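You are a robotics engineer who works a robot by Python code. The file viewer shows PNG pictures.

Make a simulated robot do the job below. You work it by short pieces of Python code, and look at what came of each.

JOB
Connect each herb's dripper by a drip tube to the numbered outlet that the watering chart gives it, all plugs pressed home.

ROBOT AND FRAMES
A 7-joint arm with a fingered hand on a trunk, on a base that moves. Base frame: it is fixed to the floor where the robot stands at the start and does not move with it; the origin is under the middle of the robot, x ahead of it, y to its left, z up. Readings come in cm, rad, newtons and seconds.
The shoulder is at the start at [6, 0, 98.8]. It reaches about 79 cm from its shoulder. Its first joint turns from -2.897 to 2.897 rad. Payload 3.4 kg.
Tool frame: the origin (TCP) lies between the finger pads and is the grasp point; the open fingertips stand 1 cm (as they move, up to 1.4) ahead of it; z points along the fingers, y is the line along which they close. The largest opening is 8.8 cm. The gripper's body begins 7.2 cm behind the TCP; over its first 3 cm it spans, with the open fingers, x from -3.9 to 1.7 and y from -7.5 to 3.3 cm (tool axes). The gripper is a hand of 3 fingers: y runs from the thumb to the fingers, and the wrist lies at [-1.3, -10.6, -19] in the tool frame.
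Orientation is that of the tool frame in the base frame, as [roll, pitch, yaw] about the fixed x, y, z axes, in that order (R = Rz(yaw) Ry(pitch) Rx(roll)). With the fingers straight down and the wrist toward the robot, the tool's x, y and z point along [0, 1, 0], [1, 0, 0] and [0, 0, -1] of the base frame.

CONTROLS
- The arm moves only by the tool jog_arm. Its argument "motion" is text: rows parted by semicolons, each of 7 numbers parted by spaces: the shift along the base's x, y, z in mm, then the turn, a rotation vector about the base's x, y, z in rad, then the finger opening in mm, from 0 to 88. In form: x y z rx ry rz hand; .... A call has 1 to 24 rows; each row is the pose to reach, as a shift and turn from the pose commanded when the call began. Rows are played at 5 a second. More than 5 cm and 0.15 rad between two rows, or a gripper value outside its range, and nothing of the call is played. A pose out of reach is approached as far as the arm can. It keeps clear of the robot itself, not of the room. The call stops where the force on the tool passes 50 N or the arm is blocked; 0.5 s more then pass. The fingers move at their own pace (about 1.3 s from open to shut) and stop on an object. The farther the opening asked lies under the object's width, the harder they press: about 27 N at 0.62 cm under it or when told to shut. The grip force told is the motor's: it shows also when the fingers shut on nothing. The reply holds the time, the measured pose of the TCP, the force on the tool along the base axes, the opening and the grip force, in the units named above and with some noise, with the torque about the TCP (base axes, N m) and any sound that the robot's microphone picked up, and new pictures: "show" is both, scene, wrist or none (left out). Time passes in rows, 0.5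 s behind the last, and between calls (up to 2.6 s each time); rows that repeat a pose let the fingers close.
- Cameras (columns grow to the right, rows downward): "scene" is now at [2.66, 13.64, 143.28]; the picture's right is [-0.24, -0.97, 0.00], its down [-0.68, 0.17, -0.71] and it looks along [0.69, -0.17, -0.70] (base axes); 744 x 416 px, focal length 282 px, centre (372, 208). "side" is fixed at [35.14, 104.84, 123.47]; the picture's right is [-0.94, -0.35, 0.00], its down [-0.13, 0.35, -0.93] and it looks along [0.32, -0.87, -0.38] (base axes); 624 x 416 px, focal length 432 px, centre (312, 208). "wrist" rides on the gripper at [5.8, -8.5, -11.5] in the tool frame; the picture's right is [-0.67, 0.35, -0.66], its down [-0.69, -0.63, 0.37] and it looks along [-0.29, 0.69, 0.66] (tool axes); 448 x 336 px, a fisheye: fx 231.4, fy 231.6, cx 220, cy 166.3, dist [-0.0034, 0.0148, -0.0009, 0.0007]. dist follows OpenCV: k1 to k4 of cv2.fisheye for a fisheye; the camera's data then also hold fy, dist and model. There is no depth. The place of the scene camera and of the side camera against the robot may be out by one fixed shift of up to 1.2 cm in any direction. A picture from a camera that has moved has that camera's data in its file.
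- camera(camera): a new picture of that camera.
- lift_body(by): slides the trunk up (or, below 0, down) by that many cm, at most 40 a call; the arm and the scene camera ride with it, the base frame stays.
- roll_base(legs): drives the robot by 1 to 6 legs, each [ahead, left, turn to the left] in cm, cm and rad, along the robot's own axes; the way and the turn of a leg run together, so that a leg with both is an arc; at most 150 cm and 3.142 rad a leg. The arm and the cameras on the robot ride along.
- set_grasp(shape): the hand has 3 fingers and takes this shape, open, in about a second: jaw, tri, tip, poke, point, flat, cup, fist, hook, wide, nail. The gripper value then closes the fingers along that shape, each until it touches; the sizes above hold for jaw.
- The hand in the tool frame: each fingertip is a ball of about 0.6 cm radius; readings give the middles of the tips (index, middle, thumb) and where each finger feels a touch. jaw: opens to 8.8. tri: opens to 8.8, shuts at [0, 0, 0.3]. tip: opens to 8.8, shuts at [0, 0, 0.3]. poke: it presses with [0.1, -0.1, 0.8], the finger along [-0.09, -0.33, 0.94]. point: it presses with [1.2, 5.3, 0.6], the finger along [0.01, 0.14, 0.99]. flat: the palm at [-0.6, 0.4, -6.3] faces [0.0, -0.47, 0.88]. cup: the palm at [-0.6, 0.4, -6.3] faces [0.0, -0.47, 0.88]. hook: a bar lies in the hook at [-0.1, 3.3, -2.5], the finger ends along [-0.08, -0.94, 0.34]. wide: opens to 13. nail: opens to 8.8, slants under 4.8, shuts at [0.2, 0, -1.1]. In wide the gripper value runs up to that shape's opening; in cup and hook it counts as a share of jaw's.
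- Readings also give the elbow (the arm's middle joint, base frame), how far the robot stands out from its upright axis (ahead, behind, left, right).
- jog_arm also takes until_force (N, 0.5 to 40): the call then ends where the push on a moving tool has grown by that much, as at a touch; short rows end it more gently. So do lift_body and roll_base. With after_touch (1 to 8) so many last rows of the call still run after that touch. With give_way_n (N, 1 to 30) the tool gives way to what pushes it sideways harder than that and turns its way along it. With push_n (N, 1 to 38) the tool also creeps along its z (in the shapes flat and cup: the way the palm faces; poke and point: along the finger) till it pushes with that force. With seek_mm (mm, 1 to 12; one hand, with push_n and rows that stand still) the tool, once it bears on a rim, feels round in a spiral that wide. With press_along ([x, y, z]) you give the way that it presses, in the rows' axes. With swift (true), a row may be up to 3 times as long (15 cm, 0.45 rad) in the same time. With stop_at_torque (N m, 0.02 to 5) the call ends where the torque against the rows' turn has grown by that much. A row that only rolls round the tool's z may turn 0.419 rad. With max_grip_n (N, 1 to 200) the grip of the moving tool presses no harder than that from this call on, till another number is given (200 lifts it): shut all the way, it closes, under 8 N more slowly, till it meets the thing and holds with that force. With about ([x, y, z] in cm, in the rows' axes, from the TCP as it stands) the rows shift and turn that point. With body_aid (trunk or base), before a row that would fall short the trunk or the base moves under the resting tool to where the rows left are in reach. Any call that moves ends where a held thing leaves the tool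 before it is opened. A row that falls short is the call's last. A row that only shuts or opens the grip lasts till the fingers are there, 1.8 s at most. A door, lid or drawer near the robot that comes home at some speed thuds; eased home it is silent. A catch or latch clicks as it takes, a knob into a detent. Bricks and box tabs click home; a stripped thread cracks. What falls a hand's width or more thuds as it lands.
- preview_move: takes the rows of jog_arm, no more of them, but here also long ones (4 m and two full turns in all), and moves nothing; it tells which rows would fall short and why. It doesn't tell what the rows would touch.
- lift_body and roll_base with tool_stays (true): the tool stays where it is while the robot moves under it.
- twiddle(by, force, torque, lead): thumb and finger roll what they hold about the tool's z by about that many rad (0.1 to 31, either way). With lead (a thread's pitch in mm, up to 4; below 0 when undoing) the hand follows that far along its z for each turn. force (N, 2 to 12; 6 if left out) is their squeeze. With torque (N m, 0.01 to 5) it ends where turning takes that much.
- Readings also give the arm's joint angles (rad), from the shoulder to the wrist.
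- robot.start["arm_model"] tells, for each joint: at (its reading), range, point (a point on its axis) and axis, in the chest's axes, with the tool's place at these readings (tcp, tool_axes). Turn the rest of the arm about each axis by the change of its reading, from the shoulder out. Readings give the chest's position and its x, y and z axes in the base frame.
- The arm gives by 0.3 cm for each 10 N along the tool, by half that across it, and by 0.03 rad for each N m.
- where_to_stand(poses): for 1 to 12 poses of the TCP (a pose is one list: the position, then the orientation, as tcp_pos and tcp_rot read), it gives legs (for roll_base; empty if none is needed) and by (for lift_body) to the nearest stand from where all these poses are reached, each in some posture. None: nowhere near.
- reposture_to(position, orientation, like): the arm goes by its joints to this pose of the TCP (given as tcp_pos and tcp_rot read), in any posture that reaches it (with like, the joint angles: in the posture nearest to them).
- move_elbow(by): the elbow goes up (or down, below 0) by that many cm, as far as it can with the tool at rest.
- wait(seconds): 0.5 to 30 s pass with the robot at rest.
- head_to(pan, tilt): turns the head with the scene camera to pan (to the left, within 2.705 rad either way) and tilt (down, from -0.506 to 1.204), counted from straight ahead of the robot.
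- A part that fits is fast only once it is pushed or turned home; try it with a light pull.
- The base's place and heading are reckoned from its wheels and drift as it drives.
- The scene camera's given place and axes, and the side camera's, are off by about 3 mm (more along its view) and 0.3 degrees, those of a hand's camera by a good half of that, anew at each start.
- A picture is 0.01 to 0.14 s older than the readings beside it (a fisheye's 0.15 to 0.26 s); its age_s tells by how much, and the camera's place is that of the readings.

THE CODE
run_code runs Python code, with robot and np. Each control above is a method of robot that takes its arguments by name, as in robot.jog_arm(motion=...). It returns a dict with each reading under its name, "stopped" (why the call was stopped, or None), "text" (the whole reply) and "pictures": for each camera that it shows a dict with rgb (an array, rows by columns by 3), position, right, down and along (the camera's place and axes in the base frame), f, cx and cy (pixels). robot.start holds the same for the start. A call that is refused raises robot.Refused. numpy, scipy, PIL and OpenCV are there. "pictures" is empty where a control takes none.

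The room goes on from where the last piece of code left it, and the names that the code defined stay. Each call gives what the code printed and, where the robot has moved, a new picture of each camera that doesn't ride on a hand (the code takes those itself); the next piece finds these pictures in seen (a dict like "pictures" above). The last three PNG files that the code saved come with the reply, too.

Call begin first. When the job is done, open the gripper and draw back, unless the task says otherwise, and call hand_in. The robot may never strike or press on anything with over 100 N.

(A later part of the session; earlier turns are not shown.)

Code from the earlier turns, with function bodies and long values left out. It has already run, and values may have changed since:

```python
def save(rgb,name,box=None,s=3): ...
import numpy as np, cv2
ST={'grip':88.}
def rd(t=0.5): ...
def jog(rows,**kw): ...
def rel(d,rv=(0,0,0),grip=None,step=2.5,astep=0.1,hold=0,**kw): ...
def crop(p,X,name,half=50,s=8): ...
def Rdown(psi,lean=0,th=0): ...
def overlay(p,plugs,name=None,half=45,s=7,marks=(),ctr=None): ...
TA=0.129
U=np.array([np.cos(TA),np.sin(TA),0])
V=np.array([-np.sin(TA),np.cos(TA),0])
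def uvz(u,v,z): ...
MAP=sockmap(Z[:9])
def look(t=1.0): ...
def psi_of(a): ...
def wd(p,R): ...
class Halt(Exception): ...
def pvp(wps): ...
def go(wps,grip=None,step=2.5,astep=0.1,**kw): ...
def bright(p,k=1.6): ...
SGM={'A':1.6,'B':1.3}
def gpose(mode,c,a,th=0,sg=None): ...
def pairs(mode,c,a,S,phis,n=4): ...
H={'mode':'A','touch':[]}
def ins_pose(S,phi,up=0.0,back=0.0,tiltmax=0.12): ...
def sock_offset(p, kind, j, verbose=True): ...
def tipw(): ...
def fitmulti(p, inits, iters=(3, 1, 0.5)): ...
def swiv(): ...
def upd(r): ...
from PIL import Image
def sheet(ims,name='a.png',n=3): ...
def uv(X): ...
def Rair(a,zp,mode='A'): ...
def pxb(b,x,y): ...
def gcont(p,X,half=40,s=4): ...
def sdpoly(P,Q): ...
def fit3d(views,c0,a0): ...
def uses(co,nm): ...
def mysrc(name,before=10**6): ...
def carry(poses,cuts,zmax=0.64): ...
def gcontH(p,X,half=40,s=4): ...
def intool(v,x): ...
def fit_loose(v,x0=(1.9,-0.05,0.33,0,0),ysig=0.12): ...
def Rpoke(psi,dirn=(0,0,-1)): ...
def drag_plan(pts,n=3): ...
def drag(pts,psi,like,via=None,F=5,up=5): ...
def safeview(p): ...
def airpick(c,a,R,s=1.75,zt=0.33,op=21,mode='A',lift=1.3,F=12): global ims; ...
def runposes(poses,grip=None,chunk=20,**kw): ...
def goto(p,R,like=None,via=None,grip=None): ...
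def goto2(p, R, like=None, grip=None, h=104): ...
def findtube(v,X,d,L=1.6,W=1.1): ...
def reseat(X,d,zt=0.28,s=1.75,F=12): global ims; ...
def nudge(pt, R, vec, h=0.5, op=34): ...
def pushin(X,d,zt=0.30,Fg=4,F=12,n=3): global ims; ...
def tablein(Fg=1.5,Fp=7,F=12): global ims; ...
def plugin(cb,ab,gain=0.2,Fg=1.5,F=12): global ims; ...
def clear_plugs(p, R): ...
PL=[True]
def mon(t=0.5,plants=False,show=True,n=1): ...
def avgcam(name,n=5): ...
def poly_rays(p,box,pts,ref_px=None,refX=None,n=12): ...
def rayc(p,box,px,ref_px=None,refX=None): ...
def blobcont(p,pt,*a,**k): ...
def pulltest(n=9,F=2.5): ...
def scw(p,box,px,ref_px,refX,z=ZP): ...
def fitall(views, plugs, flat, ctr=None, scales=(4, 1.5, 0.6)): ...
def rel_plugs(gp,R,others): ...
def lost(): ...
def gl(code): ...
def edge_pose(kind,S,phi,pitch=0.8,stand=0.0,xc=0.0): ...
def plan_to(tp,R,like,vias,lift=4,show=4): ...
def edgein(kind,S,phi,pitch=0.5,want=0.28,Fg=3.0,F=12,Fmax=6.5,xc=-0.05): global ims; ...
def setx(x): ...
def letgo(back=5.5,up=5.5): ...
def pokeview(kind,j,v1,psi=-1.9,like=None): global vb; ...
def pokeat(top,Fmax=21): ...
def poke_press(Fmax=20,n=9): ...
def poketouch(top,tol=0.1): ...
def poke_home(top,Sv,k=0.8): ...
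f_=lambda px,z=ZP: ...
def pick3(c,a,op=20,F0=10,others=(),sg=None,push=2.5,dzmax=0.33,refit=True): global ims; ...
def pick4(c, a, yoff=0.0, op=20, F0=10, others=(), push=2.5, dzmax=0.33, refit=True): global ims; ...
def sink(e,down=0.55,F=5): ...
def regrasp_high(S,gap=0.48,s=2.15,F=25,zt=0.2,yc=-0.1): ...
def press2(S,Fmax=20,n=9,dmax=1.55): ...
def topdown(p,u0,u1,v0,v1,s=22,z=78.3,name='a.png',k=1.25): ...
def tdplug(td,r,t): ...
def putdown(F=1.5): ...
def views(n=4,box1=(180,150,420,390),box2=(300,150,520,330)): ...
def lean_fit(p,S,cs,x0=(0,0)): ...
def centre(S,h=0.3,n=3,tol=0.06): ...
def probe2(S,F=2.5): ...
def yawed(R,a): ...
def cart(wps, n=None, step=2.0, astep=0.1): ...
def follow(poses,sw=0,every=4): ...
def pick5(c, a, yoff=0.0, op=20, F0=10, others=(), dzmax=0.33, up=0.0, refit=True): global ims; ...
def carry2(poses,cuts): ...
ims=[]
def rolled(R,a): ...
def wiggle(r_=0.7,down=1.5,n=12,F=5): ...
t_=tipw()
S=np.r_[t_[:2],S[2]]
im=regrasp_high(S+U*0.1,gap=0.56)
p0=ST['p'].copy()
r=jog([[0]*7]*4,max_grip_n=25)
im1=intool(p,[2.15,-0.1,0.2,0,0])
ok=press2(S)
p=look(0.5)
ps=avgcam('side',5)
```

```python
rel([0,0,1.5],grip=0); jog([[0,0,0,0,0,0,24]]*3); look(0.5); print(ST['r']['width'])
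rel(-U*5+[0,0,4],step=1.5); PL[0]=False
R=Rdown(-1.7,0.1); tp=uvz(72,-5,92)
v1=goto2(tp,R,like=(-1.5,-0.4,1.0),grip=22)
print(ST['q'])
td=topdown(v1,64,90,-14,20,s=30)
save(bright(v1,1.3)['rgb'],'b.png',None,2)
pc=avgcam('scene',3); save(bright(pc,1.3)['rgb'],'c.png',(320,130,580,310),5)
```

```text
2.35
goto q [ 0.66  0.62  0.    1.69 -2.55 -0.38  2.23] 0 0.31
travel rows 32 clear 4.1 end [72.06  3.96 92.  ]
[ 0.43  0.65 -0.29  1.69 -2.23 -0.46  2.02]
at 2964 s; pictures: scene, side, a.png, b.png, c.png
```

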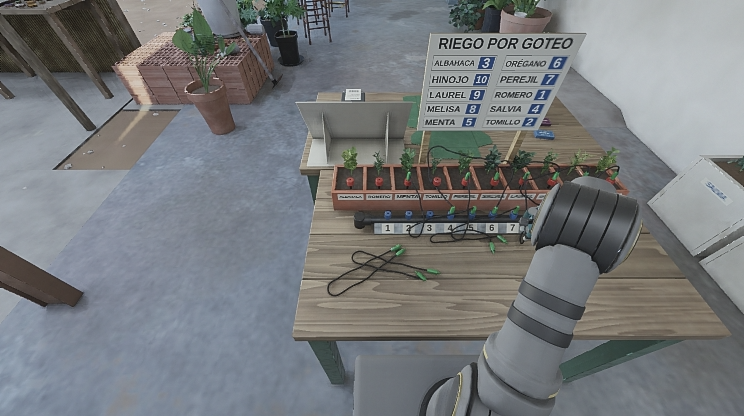

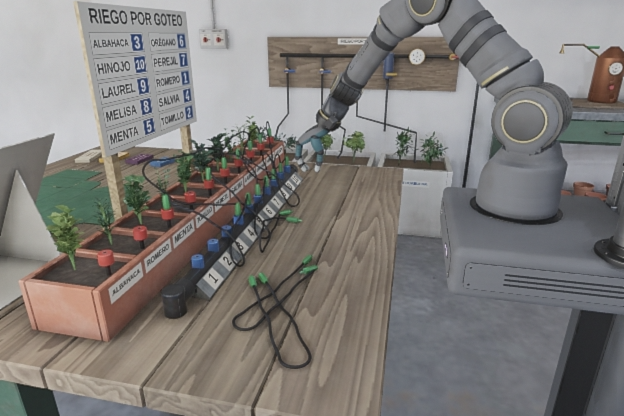

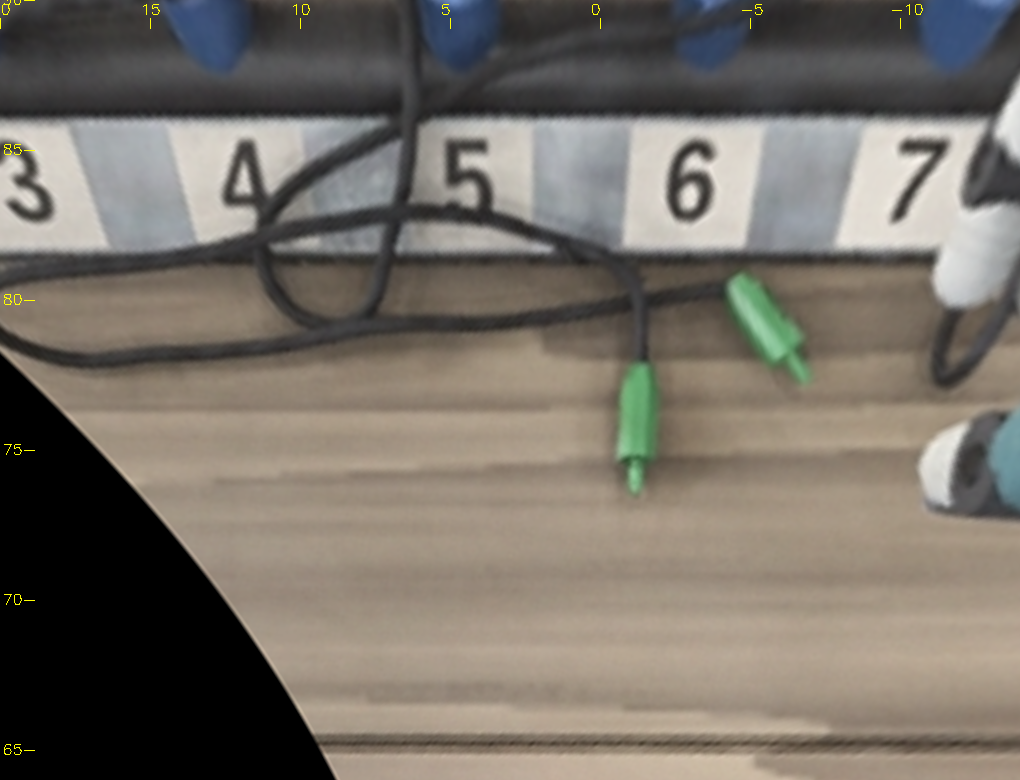

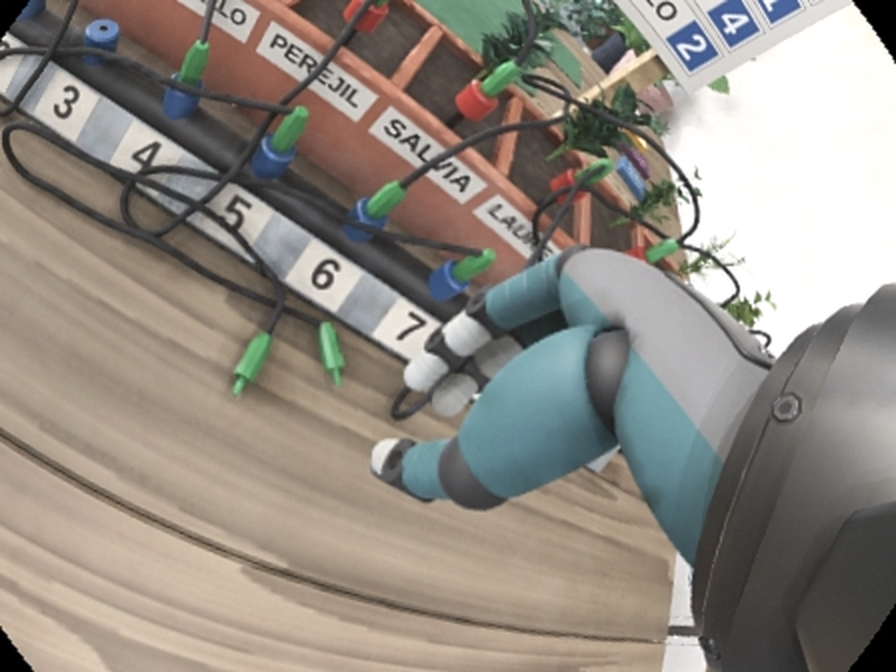

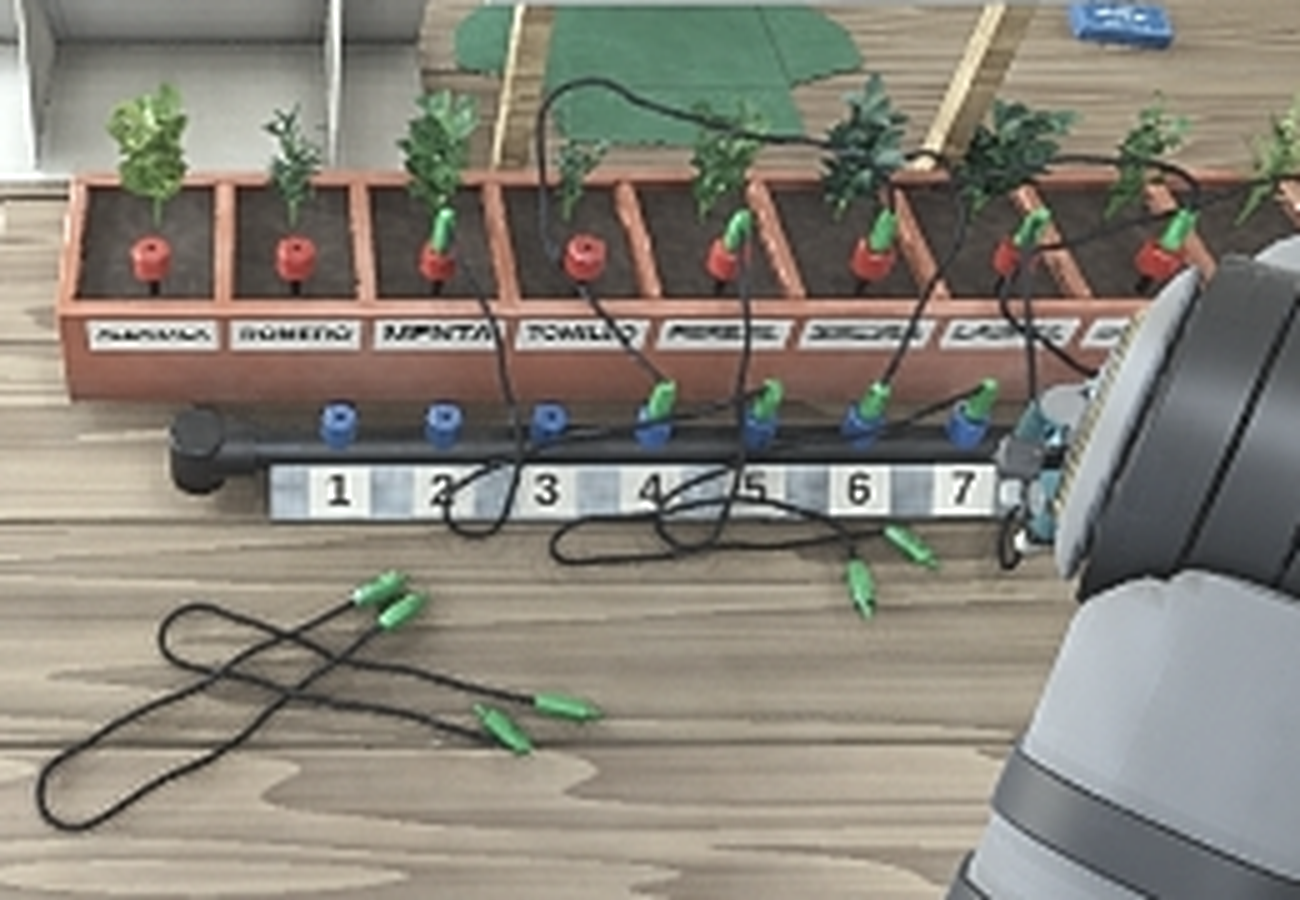

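```python
c,a=tdplug(td,(641,365),(635,495)); cL,aL=tdplug(td,(738,280),(808,382))
(c,a),(cL,aL)=fitmulti(v1,[(c,a),(cL,aL)]); print(uv(c),psi_of(a),uv(cL),psi_of(aL))
SGM['A']=1.72
S=MAP['r'][3]
o=pairs('A',c,a,S,[0.0,-0.1],n=4)
gp,R=gpose('A',c,a)
v=goto2(gp+a*1.5+[0,0,4.5],R,like=o[0][2][4:],grip=20); print(ST['q'],swiv())
(c2,a2),(cL,aL)=fitmulti(v,[(c,a),(cL,aL)])
sheet([overlay(bright(v,1.3),[(c2,a2),(cL,aL)],half=60,s=6)],n=1)
```

```text
multi [([74.2, 8.1], -3.06), ([78.21, 3.56], -2.36)] 0.2
[74.63 -1.16 78.57] -3.062880693306568 [78.05 -6.16 78.57] -2.3608637228795257
A 2.19 phi 0.0 g [ 0.27  1.14  0.    1.28  2.2  -0.81 -1.09] 0 i [-0.08  1.31  0.    1.19  0.83 -1.11  1.11]
A 2.24 phi -0.1 g [ 0.27  1.14  0.    1.28  2.2  -0.81 -1.09] 0 i [-0.12  1.36  0.    1.09  0.99 -1.14  1.01]
A 2.29 phi 0.0 g [ 0.51  1.19  0.36  1.28  1.84 -0.98 -0.99] 0.35 i [-0.08  1.31  0.    1.19  0.83 -1.11  1.11]
A 2.35 phi -0.1 g [ 0.51  1.19  0.36  1.28  1.84 -0.98 -0.99] 0.35 i [-0.12  1.36  0.    1.09  0.99 -1.14  1.01]
wd grasp 50.1 48.3 ins [51.6, 52.8]
goto q [ 0.28  0.97  0.    1.44  2.2  -0.81 -1.11] 0 0.66
travel rows 46 clear 5.8 end [74.42  8.04 83.37]
[ 0.33  0.98  0.07  1.43  2.14 -0.84 -1.08] 0.05899620899898979
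multi [([74.18, 8.16], -3.07), ([78.27, 3.56], -2.38)] 0.19
at 2976 s; pictures: scene, side, a.png
```

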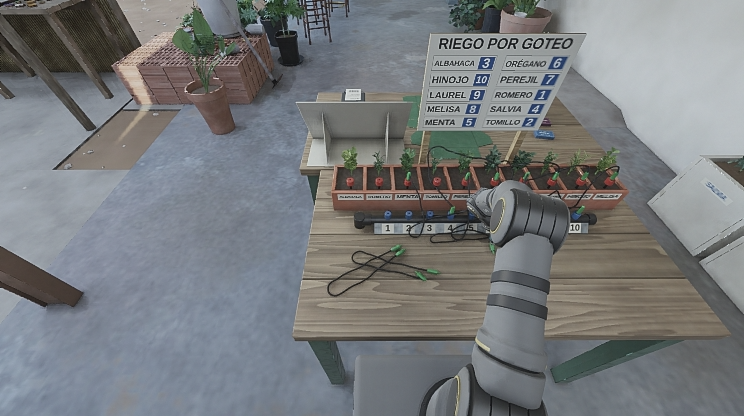

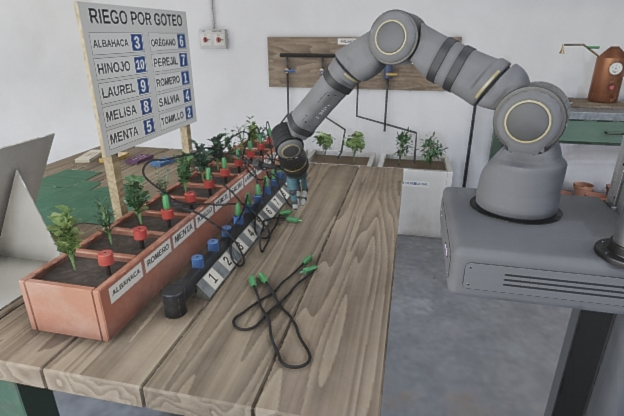

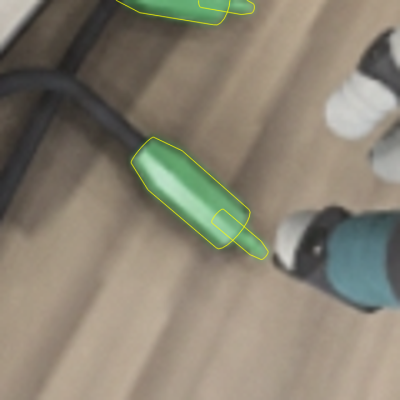

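```python
c,a=pick5(c2,a2,others=[(cL,aL)])
print(ST['r'].get('touch'))
for i in range(2): mon(1.5,n=2,show=True); print(ST['r'].get('touch'))
sheet(ims)
```

```text
multi [([74.14, 8.2], -3.06), ([78.29, 3.67], -2.37)] 0.19
down dz 0.11 tool [-1.86 -0.09  0.41] [0.07, 0.15, 1.24] [None, None, [0.35, -1.9, 0.94]] [[0.75, 1.74, 1.05], None, None]
shut 0.5 10.4 [[0.43, 0.56, 0.43], [-0.85, 0.42, 0.39], [-0.03, -0.68, 0.25]] None dz 0.16
t 2986 w 0.48 g 10.5 x [ 1.87 -0.13  0.47  0.05 -0.06  0.09] tip [-2.94 -0.27  0.65] (0.22, 49, np.float64(-0.11), np.float64(0.03)) 
t 2988 w 0.47 g 9.6 x [ 1.88 -0.11  0.49  0.04 -0.04  0.1 ] tip [-2.95 -0.24  0.61] (0.23, 51, np.float64(-0.1), np.float64(0.04)) 
t 2989 w 0.47 g 10.3 x [ 1.87 -0.12  0.49  0.06 -0.04  0.08] tip [-2.94 -0.28  0.62] (0.21, 50, np.float64(-0.11), np.float64(0.06)) 
[[0.51, 0.48, 0.38], [-0.98, 0.41, 0.44], [0.05, -0.69, 0.29]]
t 2991 w 0.48 g 10.2 x [ 1.85 -0.13  0.48  0.05 -0.03  0.11] tip [-2.93 -0.28  0.56] (0.18, 50, np.float64(-0.13), np.float64(0.05)) 
[[0.47, 0.4, 0.33], [-0.96, 0.4, 0.3], [0.12, -0.73, 0.33]]
t 2993 w 0.48 g 10.1 x [ 1.85 -0.14  0.49  0.06 -0.03  0.11] tip [-2.92 -0.31  0.59] (0.25, 52, np.float64(-0.13), np.float64(0.06)) 
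[[0.47, 0.49, 0.25], [-0.93, 0.38, 0.37], [0.13, -0.75, 0.28]]
at 2993 s; pictures: scene, side, a.png
```

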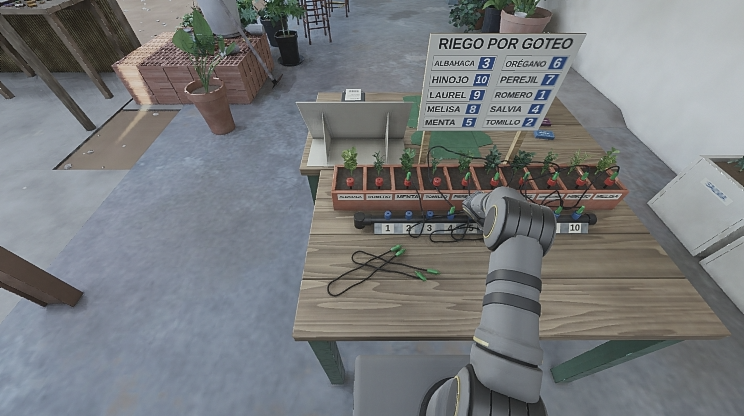

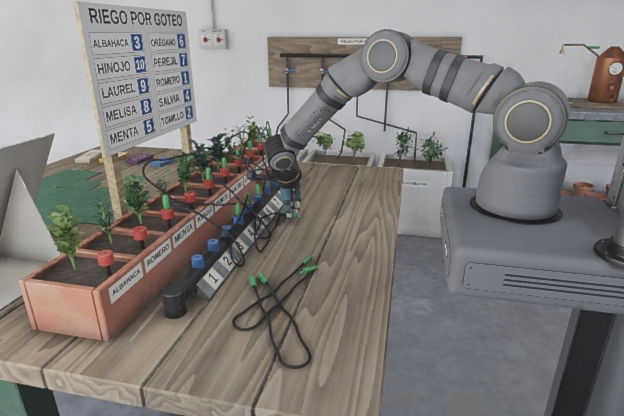

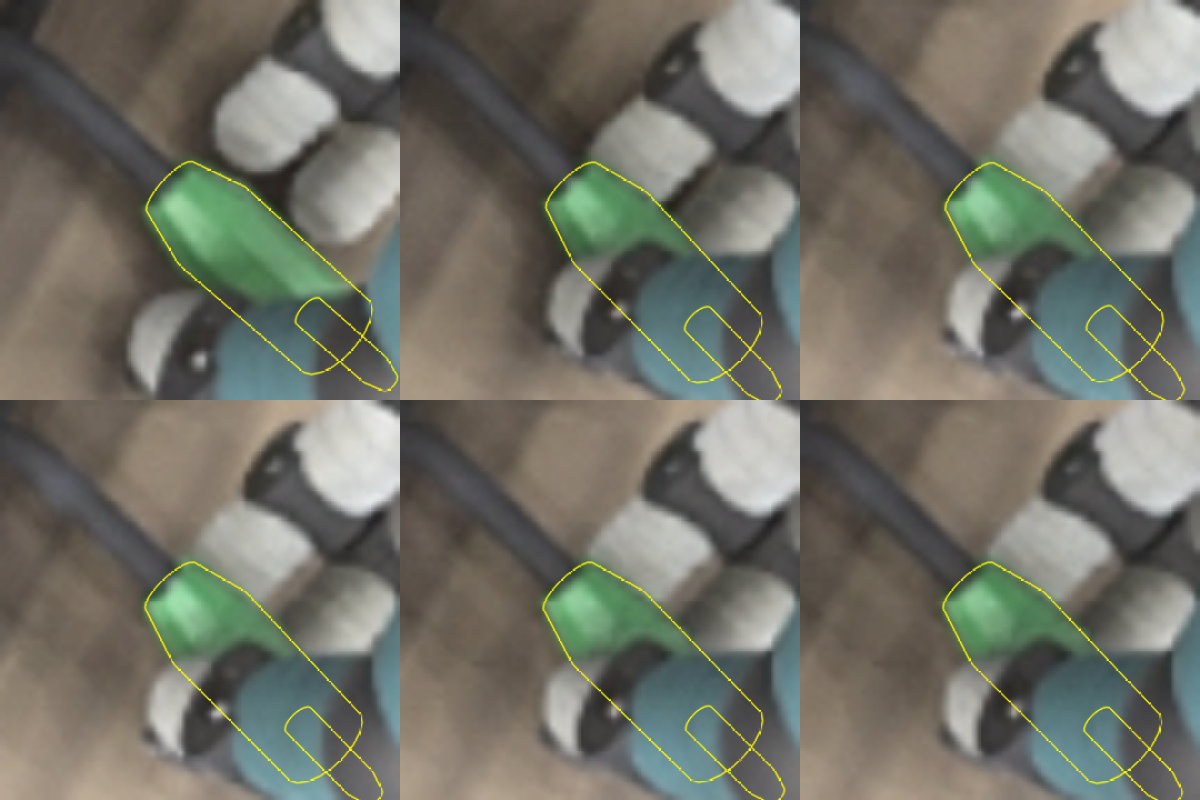

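```python
def carry2(poses,cuts,wmin=0.35):
    i0=0
    for i in list(cuts)+[len(poses)]:
        runposes(poses[i0:i]); i0=i; mon(0.5); lost(); t=ST['r'].get('touch'); print('    ',t,uv(ST['p']))
        if i<len(poses) and (not 0.1<H['x'][2]<0.64 or abs(H['x'][4])>0.3 or ST['r']['width']<wmin): sheet(ims); raise Halt('creeping at %d'%i)
h0=np.arctan2(ST['R'][1,0],ST['R'][0,0]); print(h0)
W1=[(ST['p'],h0,np.pi/2),(uvz(76,0,86),h0,1.35),(uvz(77,4,93),TA,0.8),(uvz(81,9,98),TA,0.3),(uvz(85,12,98.5),TA,0.05)]
poses=cart(W1); follow(poses,every=4); print(len(poses)); print(pvp(poses[::3]))
ims=[]
carry2(poses,[3,8,13])
print(ST['q'],swiv())
views(3,(130,100,400,330),(320,120,560,280))
```

```text
0.07217514327620317
0 [76.36 -0.79 82.27] [ 0.27  1.01  0.    1.42  2.15 -0.76 -1.01] m 0.71 jump 0.11 wd 47.9
4 [76.33  1.33 88.33] [ 0.25  0.71  0.    1.82  1.69 -0.55 -0.38] m 0.75 jump 0.21 wd 40.7
8 [77.  4. 93.] [ 0.22  0.57  0.    2.08  0.96 -0.6   0.52] m 0.48 jump 0.20 wd 35.0
12 [80.2  8.  97. ] [ 0.11  0.62  0.    2.12  0.7  -0.93  1.05] m 0.45 jump 0.10 wd 34.2
16 [85.  12.  98.5] [-0.01  0.86  0.    1.9   0.7  -1.23  1.3 ] m 0.67 jump 0.06 wd 39.1
17
every row is in reach
t 2994 w 0.45 g 10.1 x [ 1.85 -0.14  0.49  0.05 -0.06  0.12] tip [-2.92 -0.3   0.67] (0.19, 52, np.float64(-0.14), np.float64(0.05)) 
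     [[0.58, 0.43, 0.34], [-0.89, 0.39, 0.39], [0.06, -0.71, 0.24]] [75.79 -0.11 85.81]
t 2996 w 0.45 g 10.0 x [ 1.83 -0.14  0.48  0.05 -0.06  0.08] tip [-2.9  -0.29  0.65] (0.18, 52, np.float64(-0.13), np.float64(0.06)) 
     [[0.46, 0.54, 0.32], [-0.94, 0.45, 0.34], [0.12, -0.73, 0.38]] [76.79  3.35 92.08]
t 2999 w 0.45 g 9.9 x [ 1.84 -0.14  0.48  0.06 -0.09 -0.06] tip [-2.9  -0.3   0.73] (0.48, 60, np.float64(-0.13), np.float64(0.06)) 
     [[0.47, 0.53, 0.31], [-0.94, 0.42, 0.3], [0.13, -0.7, 0.35]] [80.2   8.08 97.08]
t 3000 w 0.45 g 9.8 x [ 1.86 -0.13  0.46  0.05 -0.03  0.18] tip [-2.94 -0.29  0.54] (0.22, 49, np.float64(-0.12), np.float64(0.06)) 
     [[0.54, 0.43, 0.29], [-0.92, 0.32, 0.38], [0.08, -0.61, 0.32]] [85.09 12.01 98.47]
[ 0.02  0.86  0.04  1.89  0.69 -1.23  1.27] 0.028144836764642883
at 3001 s; pictures: scene, side, a.png, b.png, c.png
```

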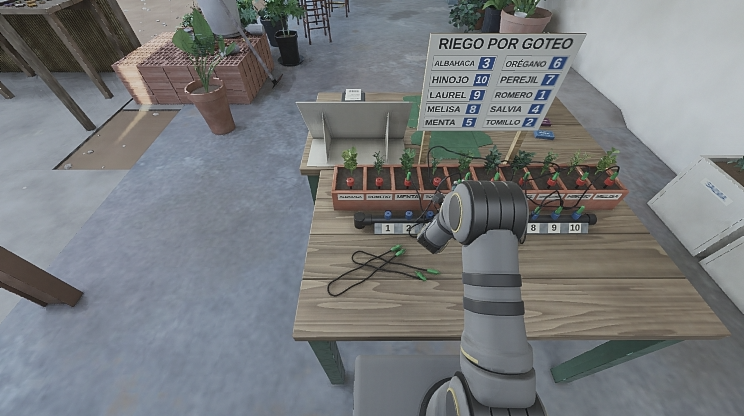

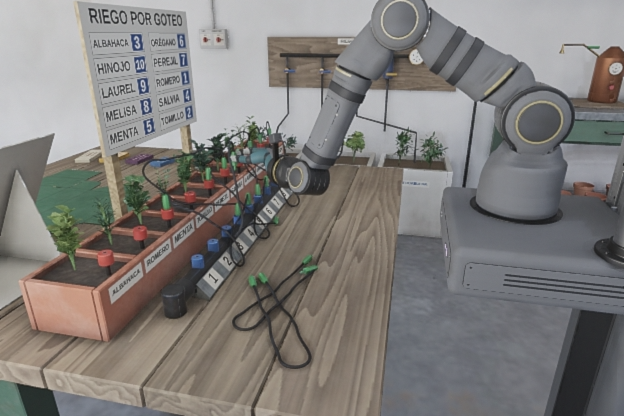

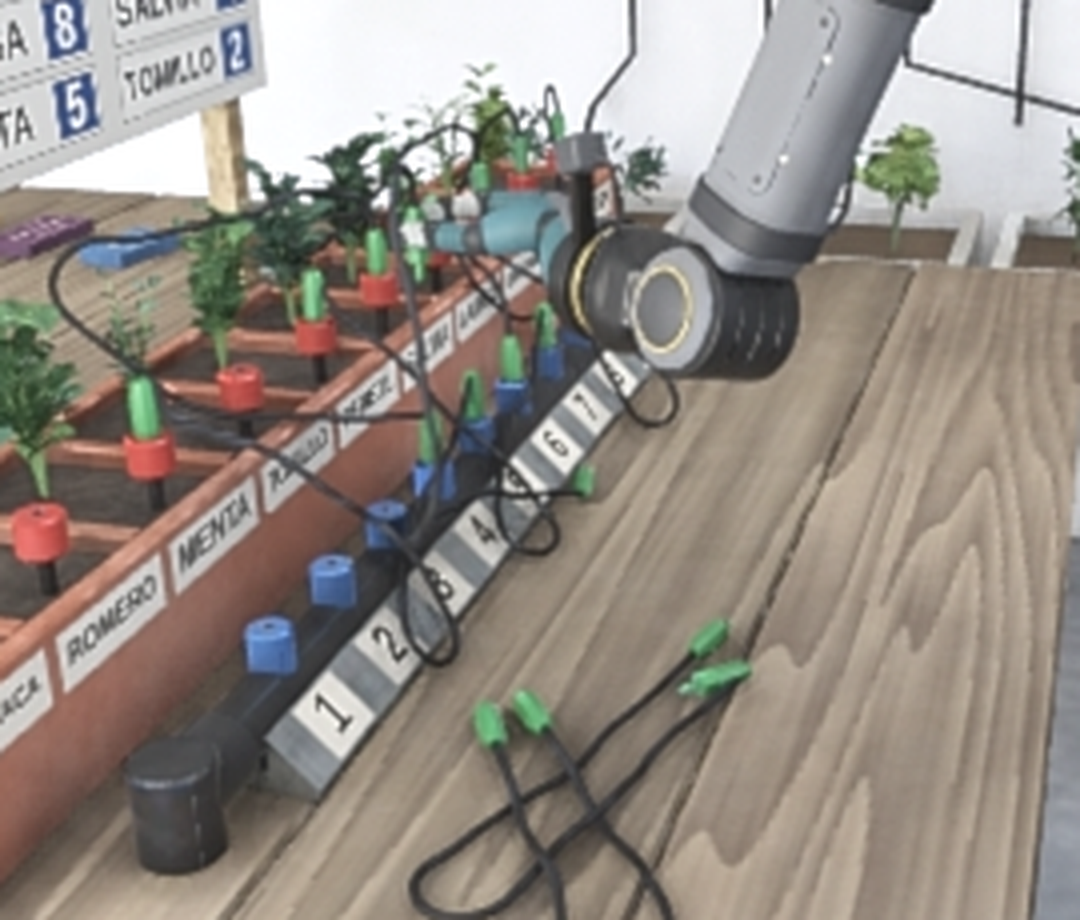

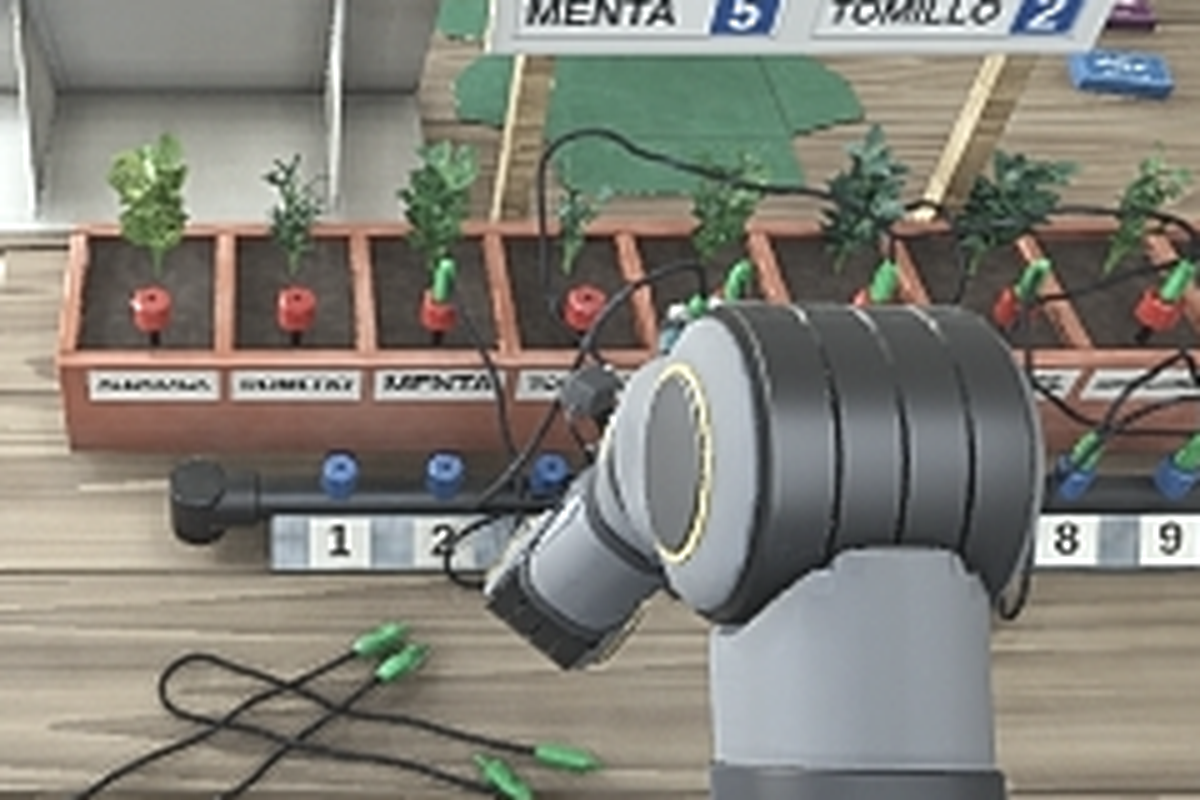

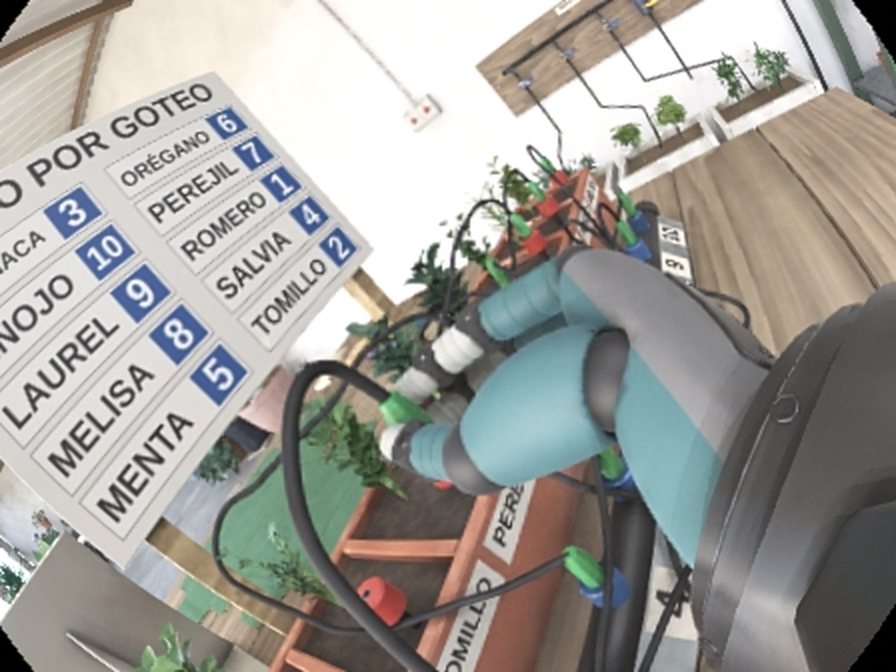

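```python
xk=np.array([1.85,-0.13,0.47,0.06,-0.04]); setx(xk); PL[0]=True
S=MAP['r'][3].copy(); phi=0.0
tp,R=ins_pose(S,phi,2.5,1.0); print(R@H['a'],uv(tp),wd(tp,R))
go([(tp,R)],grip=0,step=1.5); p=look(0.7); lost(); d=sock_offset(p,'r',3); S=MAP['r'][3]+d
tp,R=ins_pose(S,phi,0.7); go([(tp+[0,0,1],R),(tp,R)],grip=0,step=0.9); p=look(0.7); lost()
d2=sock_offset(p,'r',3); S=MAP['r'][3]+(d+d2)/2
print(ST['r'].get('touch'),ST['q'],swiv(),ST['r']['mean force'],ST['r']['width']); print('tip-S',uv(tipw()-S))
ps=avgcam('side',5); crop(ps,S+[0,0,1.5],'c.png',24,20); save(bright(ps,1.3)['rgb'],'b.png',(130,130,380,330),4)
sheet([intool(p,xk),np.asarray(Image.fromarray(np.asarray(bright(p,1.3)['rgb'])[110:310,120:320]).resize((432,432),Image.BICUBIC))],n=2)
```

```text
[-0.    0.02 -1.  ] [93.84 15.29 95.93] 48.576552793045515
   offset [-0.03  0.16 -0.12] holes ['r3'] outlines ['b2', 'b3', 'r3'] 0.2
   offset [-0.01  0.19 -0.05] holes [] outlines ['b2', 'b3', 'r3'] 0.85
[[0.35, 0.58, 0.26], [-0.87, 0.39, 0.33], [-0.06, -0.7, 0.31]] [-0.04  1.25  0.06  1.25  0.79 -1.12  1.04] 0.06192819282985618 [-0.08, -0.14, -0.14] 0.48
tip-S [0.18 0.04 0.64]
at 3006 s; pictures: scene, side, c.png, b.png, a.png
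```

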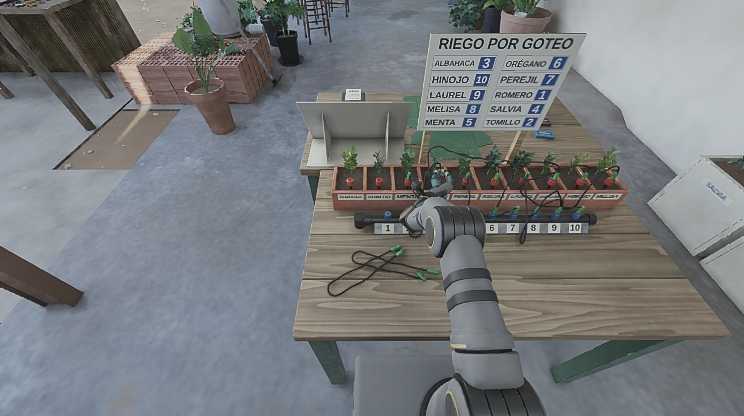

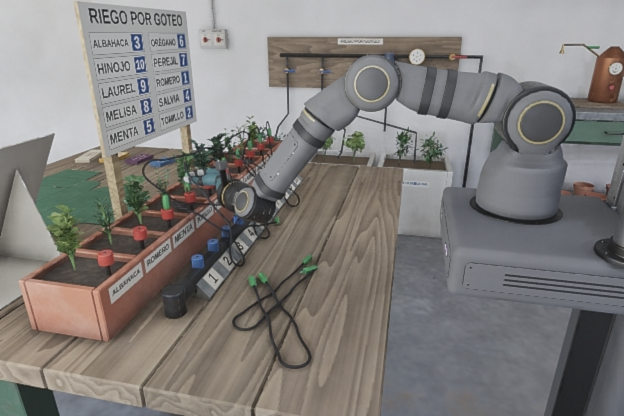

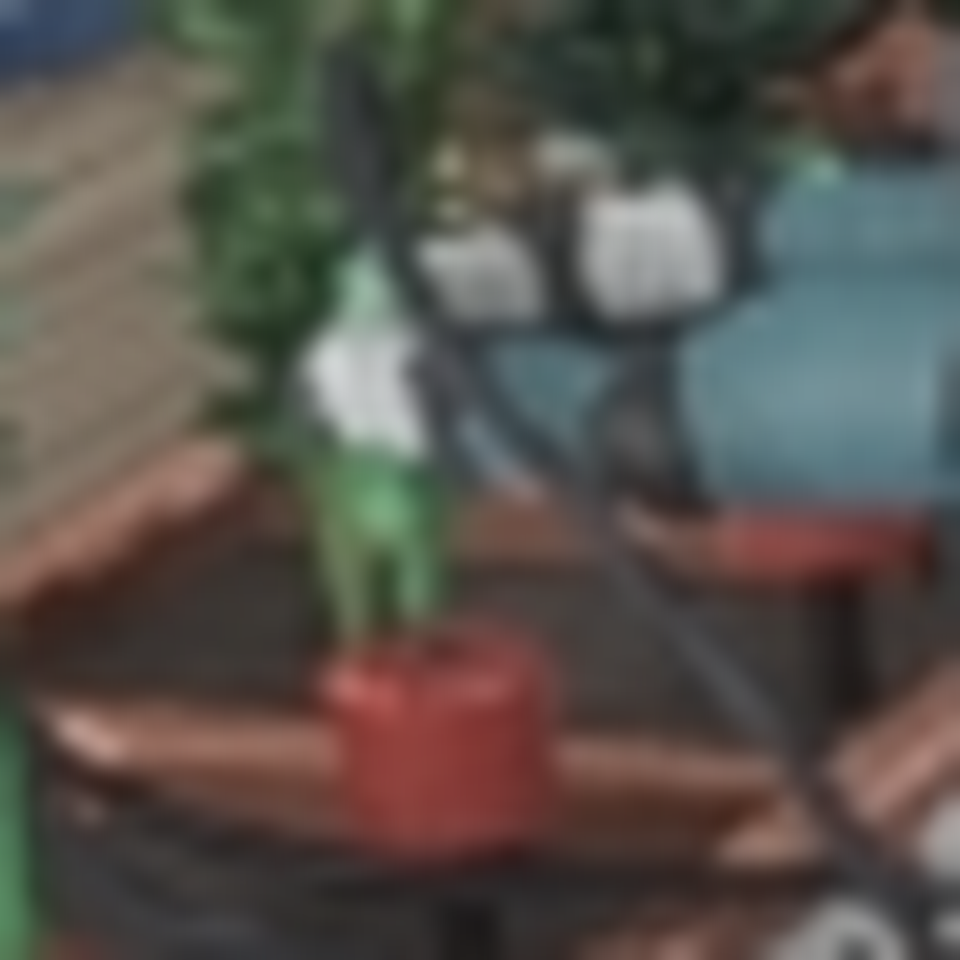

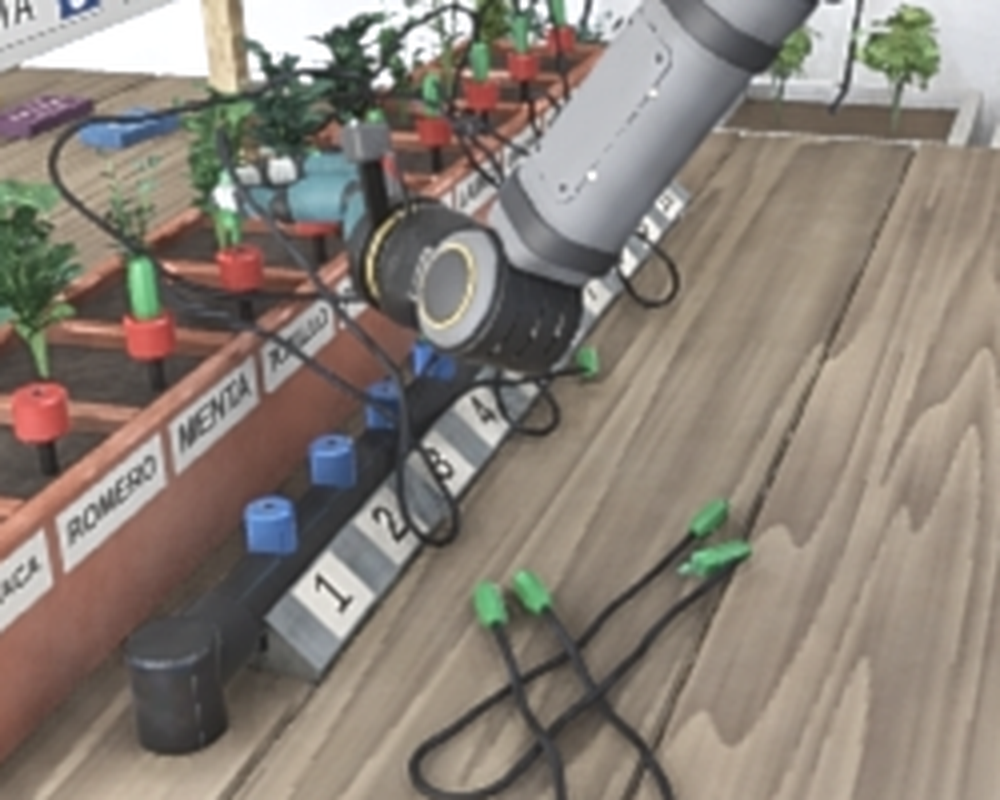

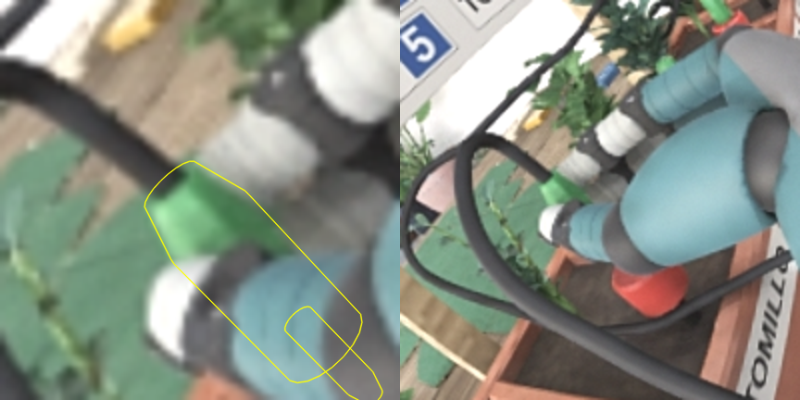

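```python
xk=np.array([1.91,-0.13,0.47,0.06,-0.02]); setx(xk)
H['snap']=False; S=S-V*0.28-U*0.02; H['S']=S
centre(S,h=0.35)
dep,p=probe2(S)
print(ST['r'].get('touch'),uv(tipw()-S))
ps=avgcam('side',5); crop(ps,S+[0,0,1.5],'c.png',24,20)
sheet([intool(p,xk)],n=1)
```

```text
centred [-0.   -0.08 -0.15]
probe2 tip-S [ 0.03  0.01 -0.36] F [-0.13, -0.79, 1.76] w 0.49 stopped
[[0.5, 0.46, 0.36], [-0.86, 0.37, 0.48], [-0.06, -0.67, 0.29]] [ 0.03  0.01 -0.36]
at 3015 s; pictures: scene, side, c.png, a.png
```

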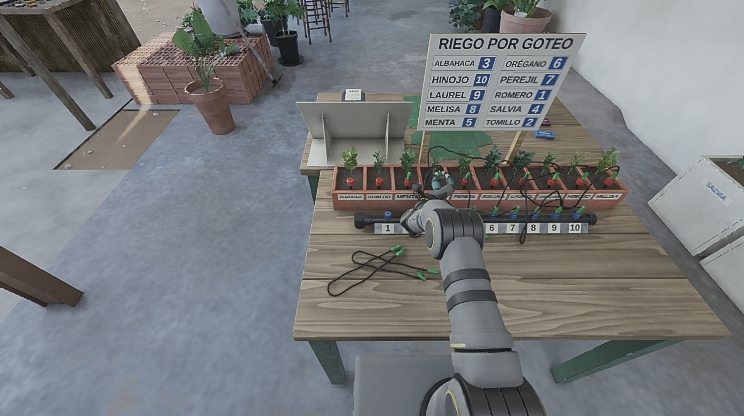

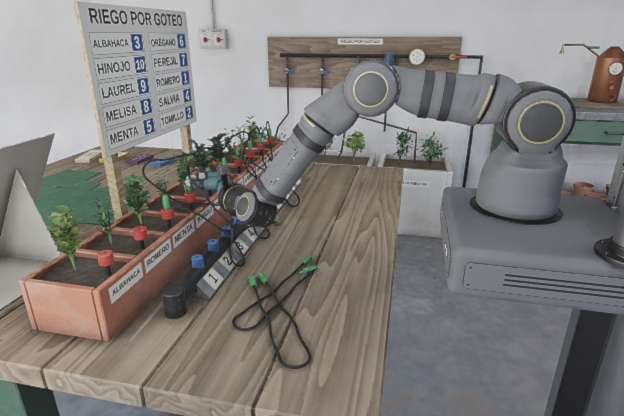

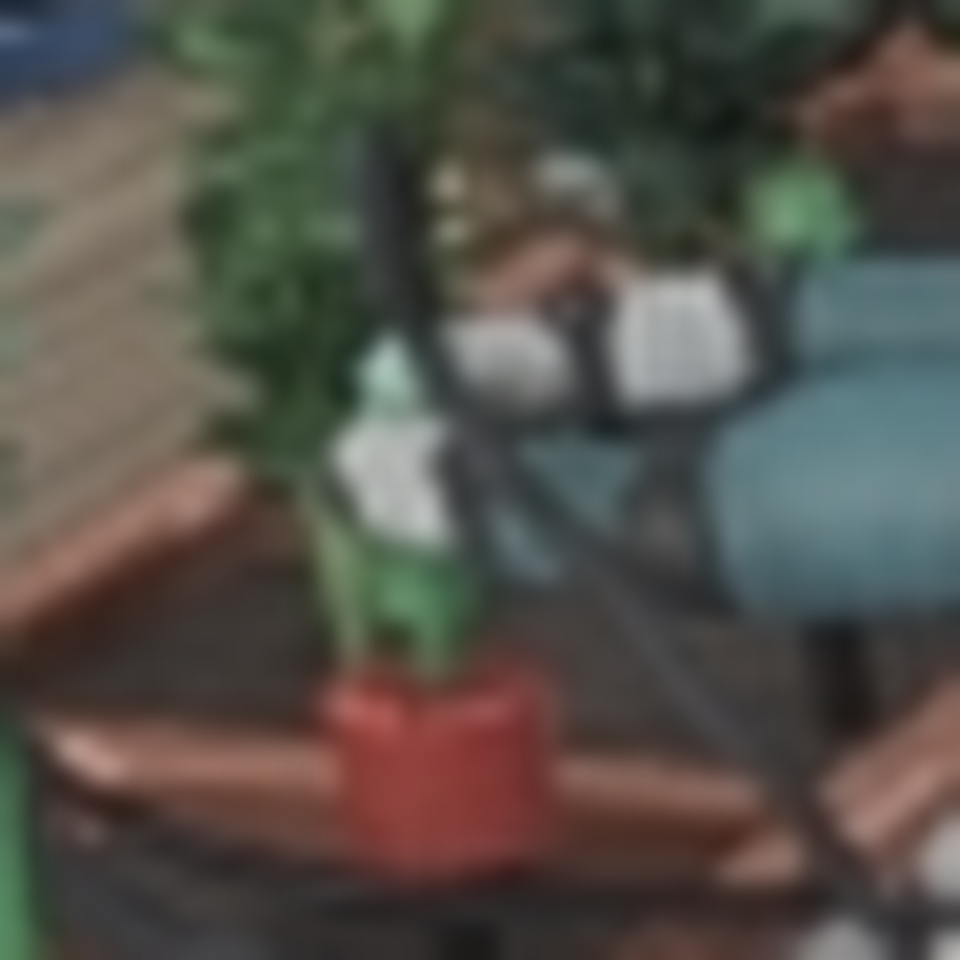

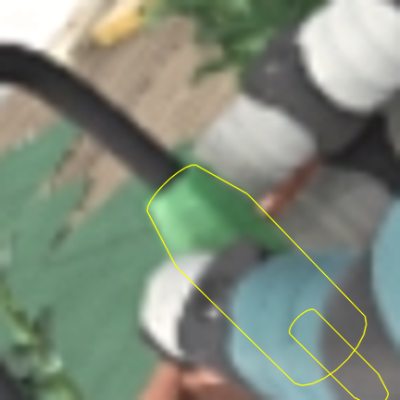

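```python
p=sink(-V*0.1,down=0.36,F=3.5)
print(ST['r'].get('touch'))
ps=avgcam('side',5); crop(ps,S+[0,0,1.5],'c.png',24,20)
sheet([intool(p,xk)],n=1)
```

```text
sink False [0.26, 0.12, 5.02] [0.01, -0.04, 0.03] 0.5 depth 0.47
[[0.45, 0.54, 0.29], [-0.86, 0.36, 0.29], [0.08, -0.78, 0.32]]
at 3017 s; pictures: scene, side, c.png, a.png
```

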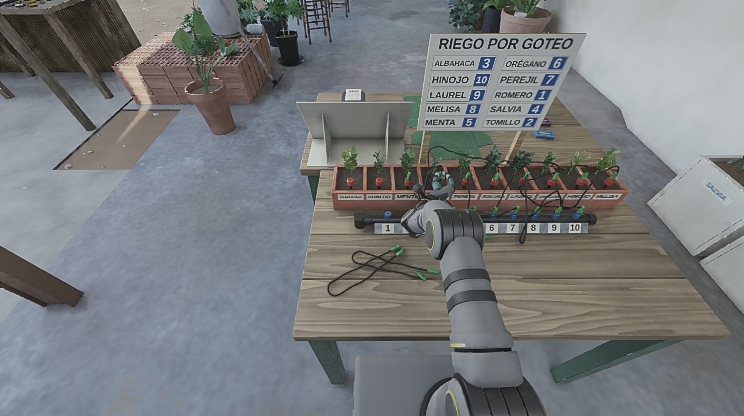

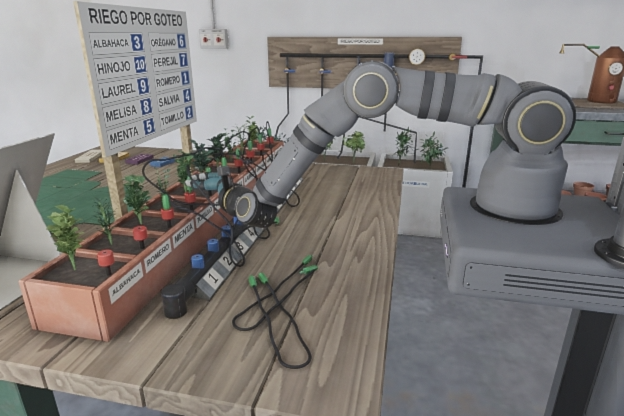

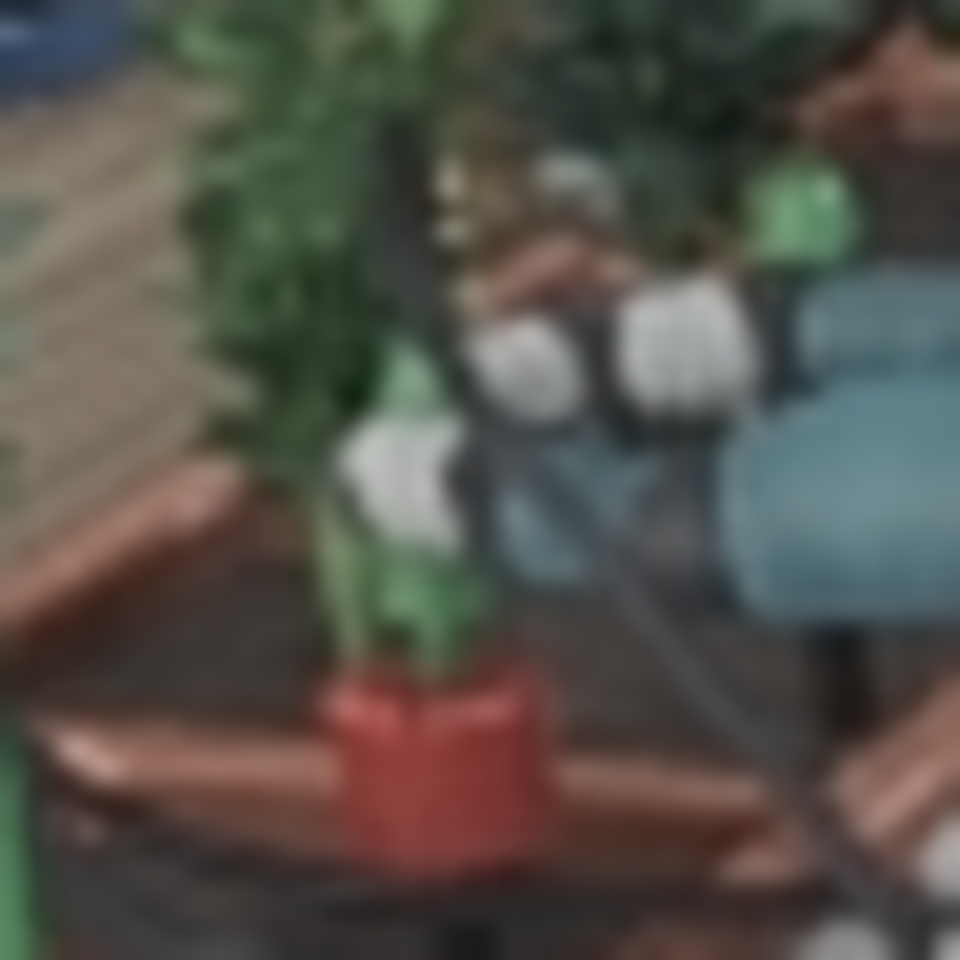

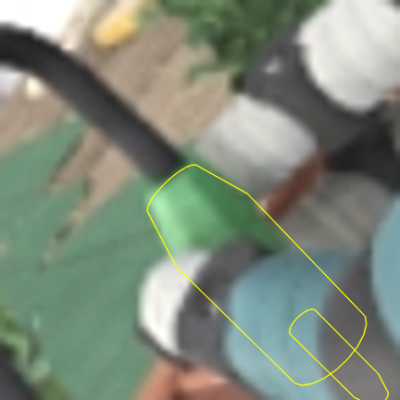

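```python
def press3(S,Fmax=17,n=5,dmax=1.3,st=3.0):
    f=np.array(ST['r']['mean force'])
    for i in range(n):
        k=0.3 if np.hypot(*f[:2])>1.0 else 0
        r=jog([[f[0]*k,f[1]*k,-st/2,0,0,0,0],[f[0]*k,f[1]*k,-st,0,0,0,0]],until_force=15); rr=rd(0.5); f=np.array(rr['mean force']); t=rr.get('touch')
        print('  press',f,'depth %.2f'%(S-tipw())[2],rr['width'],t)
        if H.get('snap') or f[2]>Fmax or not t or any(x is None or not -0.05<x[2]<0.62 for x in t) or rr['width']<0.25 or (S-tipw())[2]>dmax: break
    return H.get('snap',False)
ok=press3(S); p=look(0.5); print('snap',ok)
ps=avgcam('side',5); crop(ps,S+[0,0,1.5],'c.png',24,20)
sheet([intool(p,xk)],n=1)
```

```text
press [-0.22  0.77  8.12] depth 0.54 0.51 [[0.49, 0.46, 0.21], [-0.75, 0.35, 0.31], [0.08, -0.85, 0.33]]
  press [-0.28 -0.26 11.35] depth 0.62 0.51 [[0.51, 0.53, 0.32], [-0.84, 0.27, 0.27], [0.13, -0.64, 0.38]]
  press [0.66 2.72 3.59] depth 1.32 0.42 [[0.55, 0.36, 0.13], [-0.88, 0.2, 0.2], [-0.19, -0.78, 0.27]]
snap False
at 3022 s; pictures: scene, side, c.png, a.png
```

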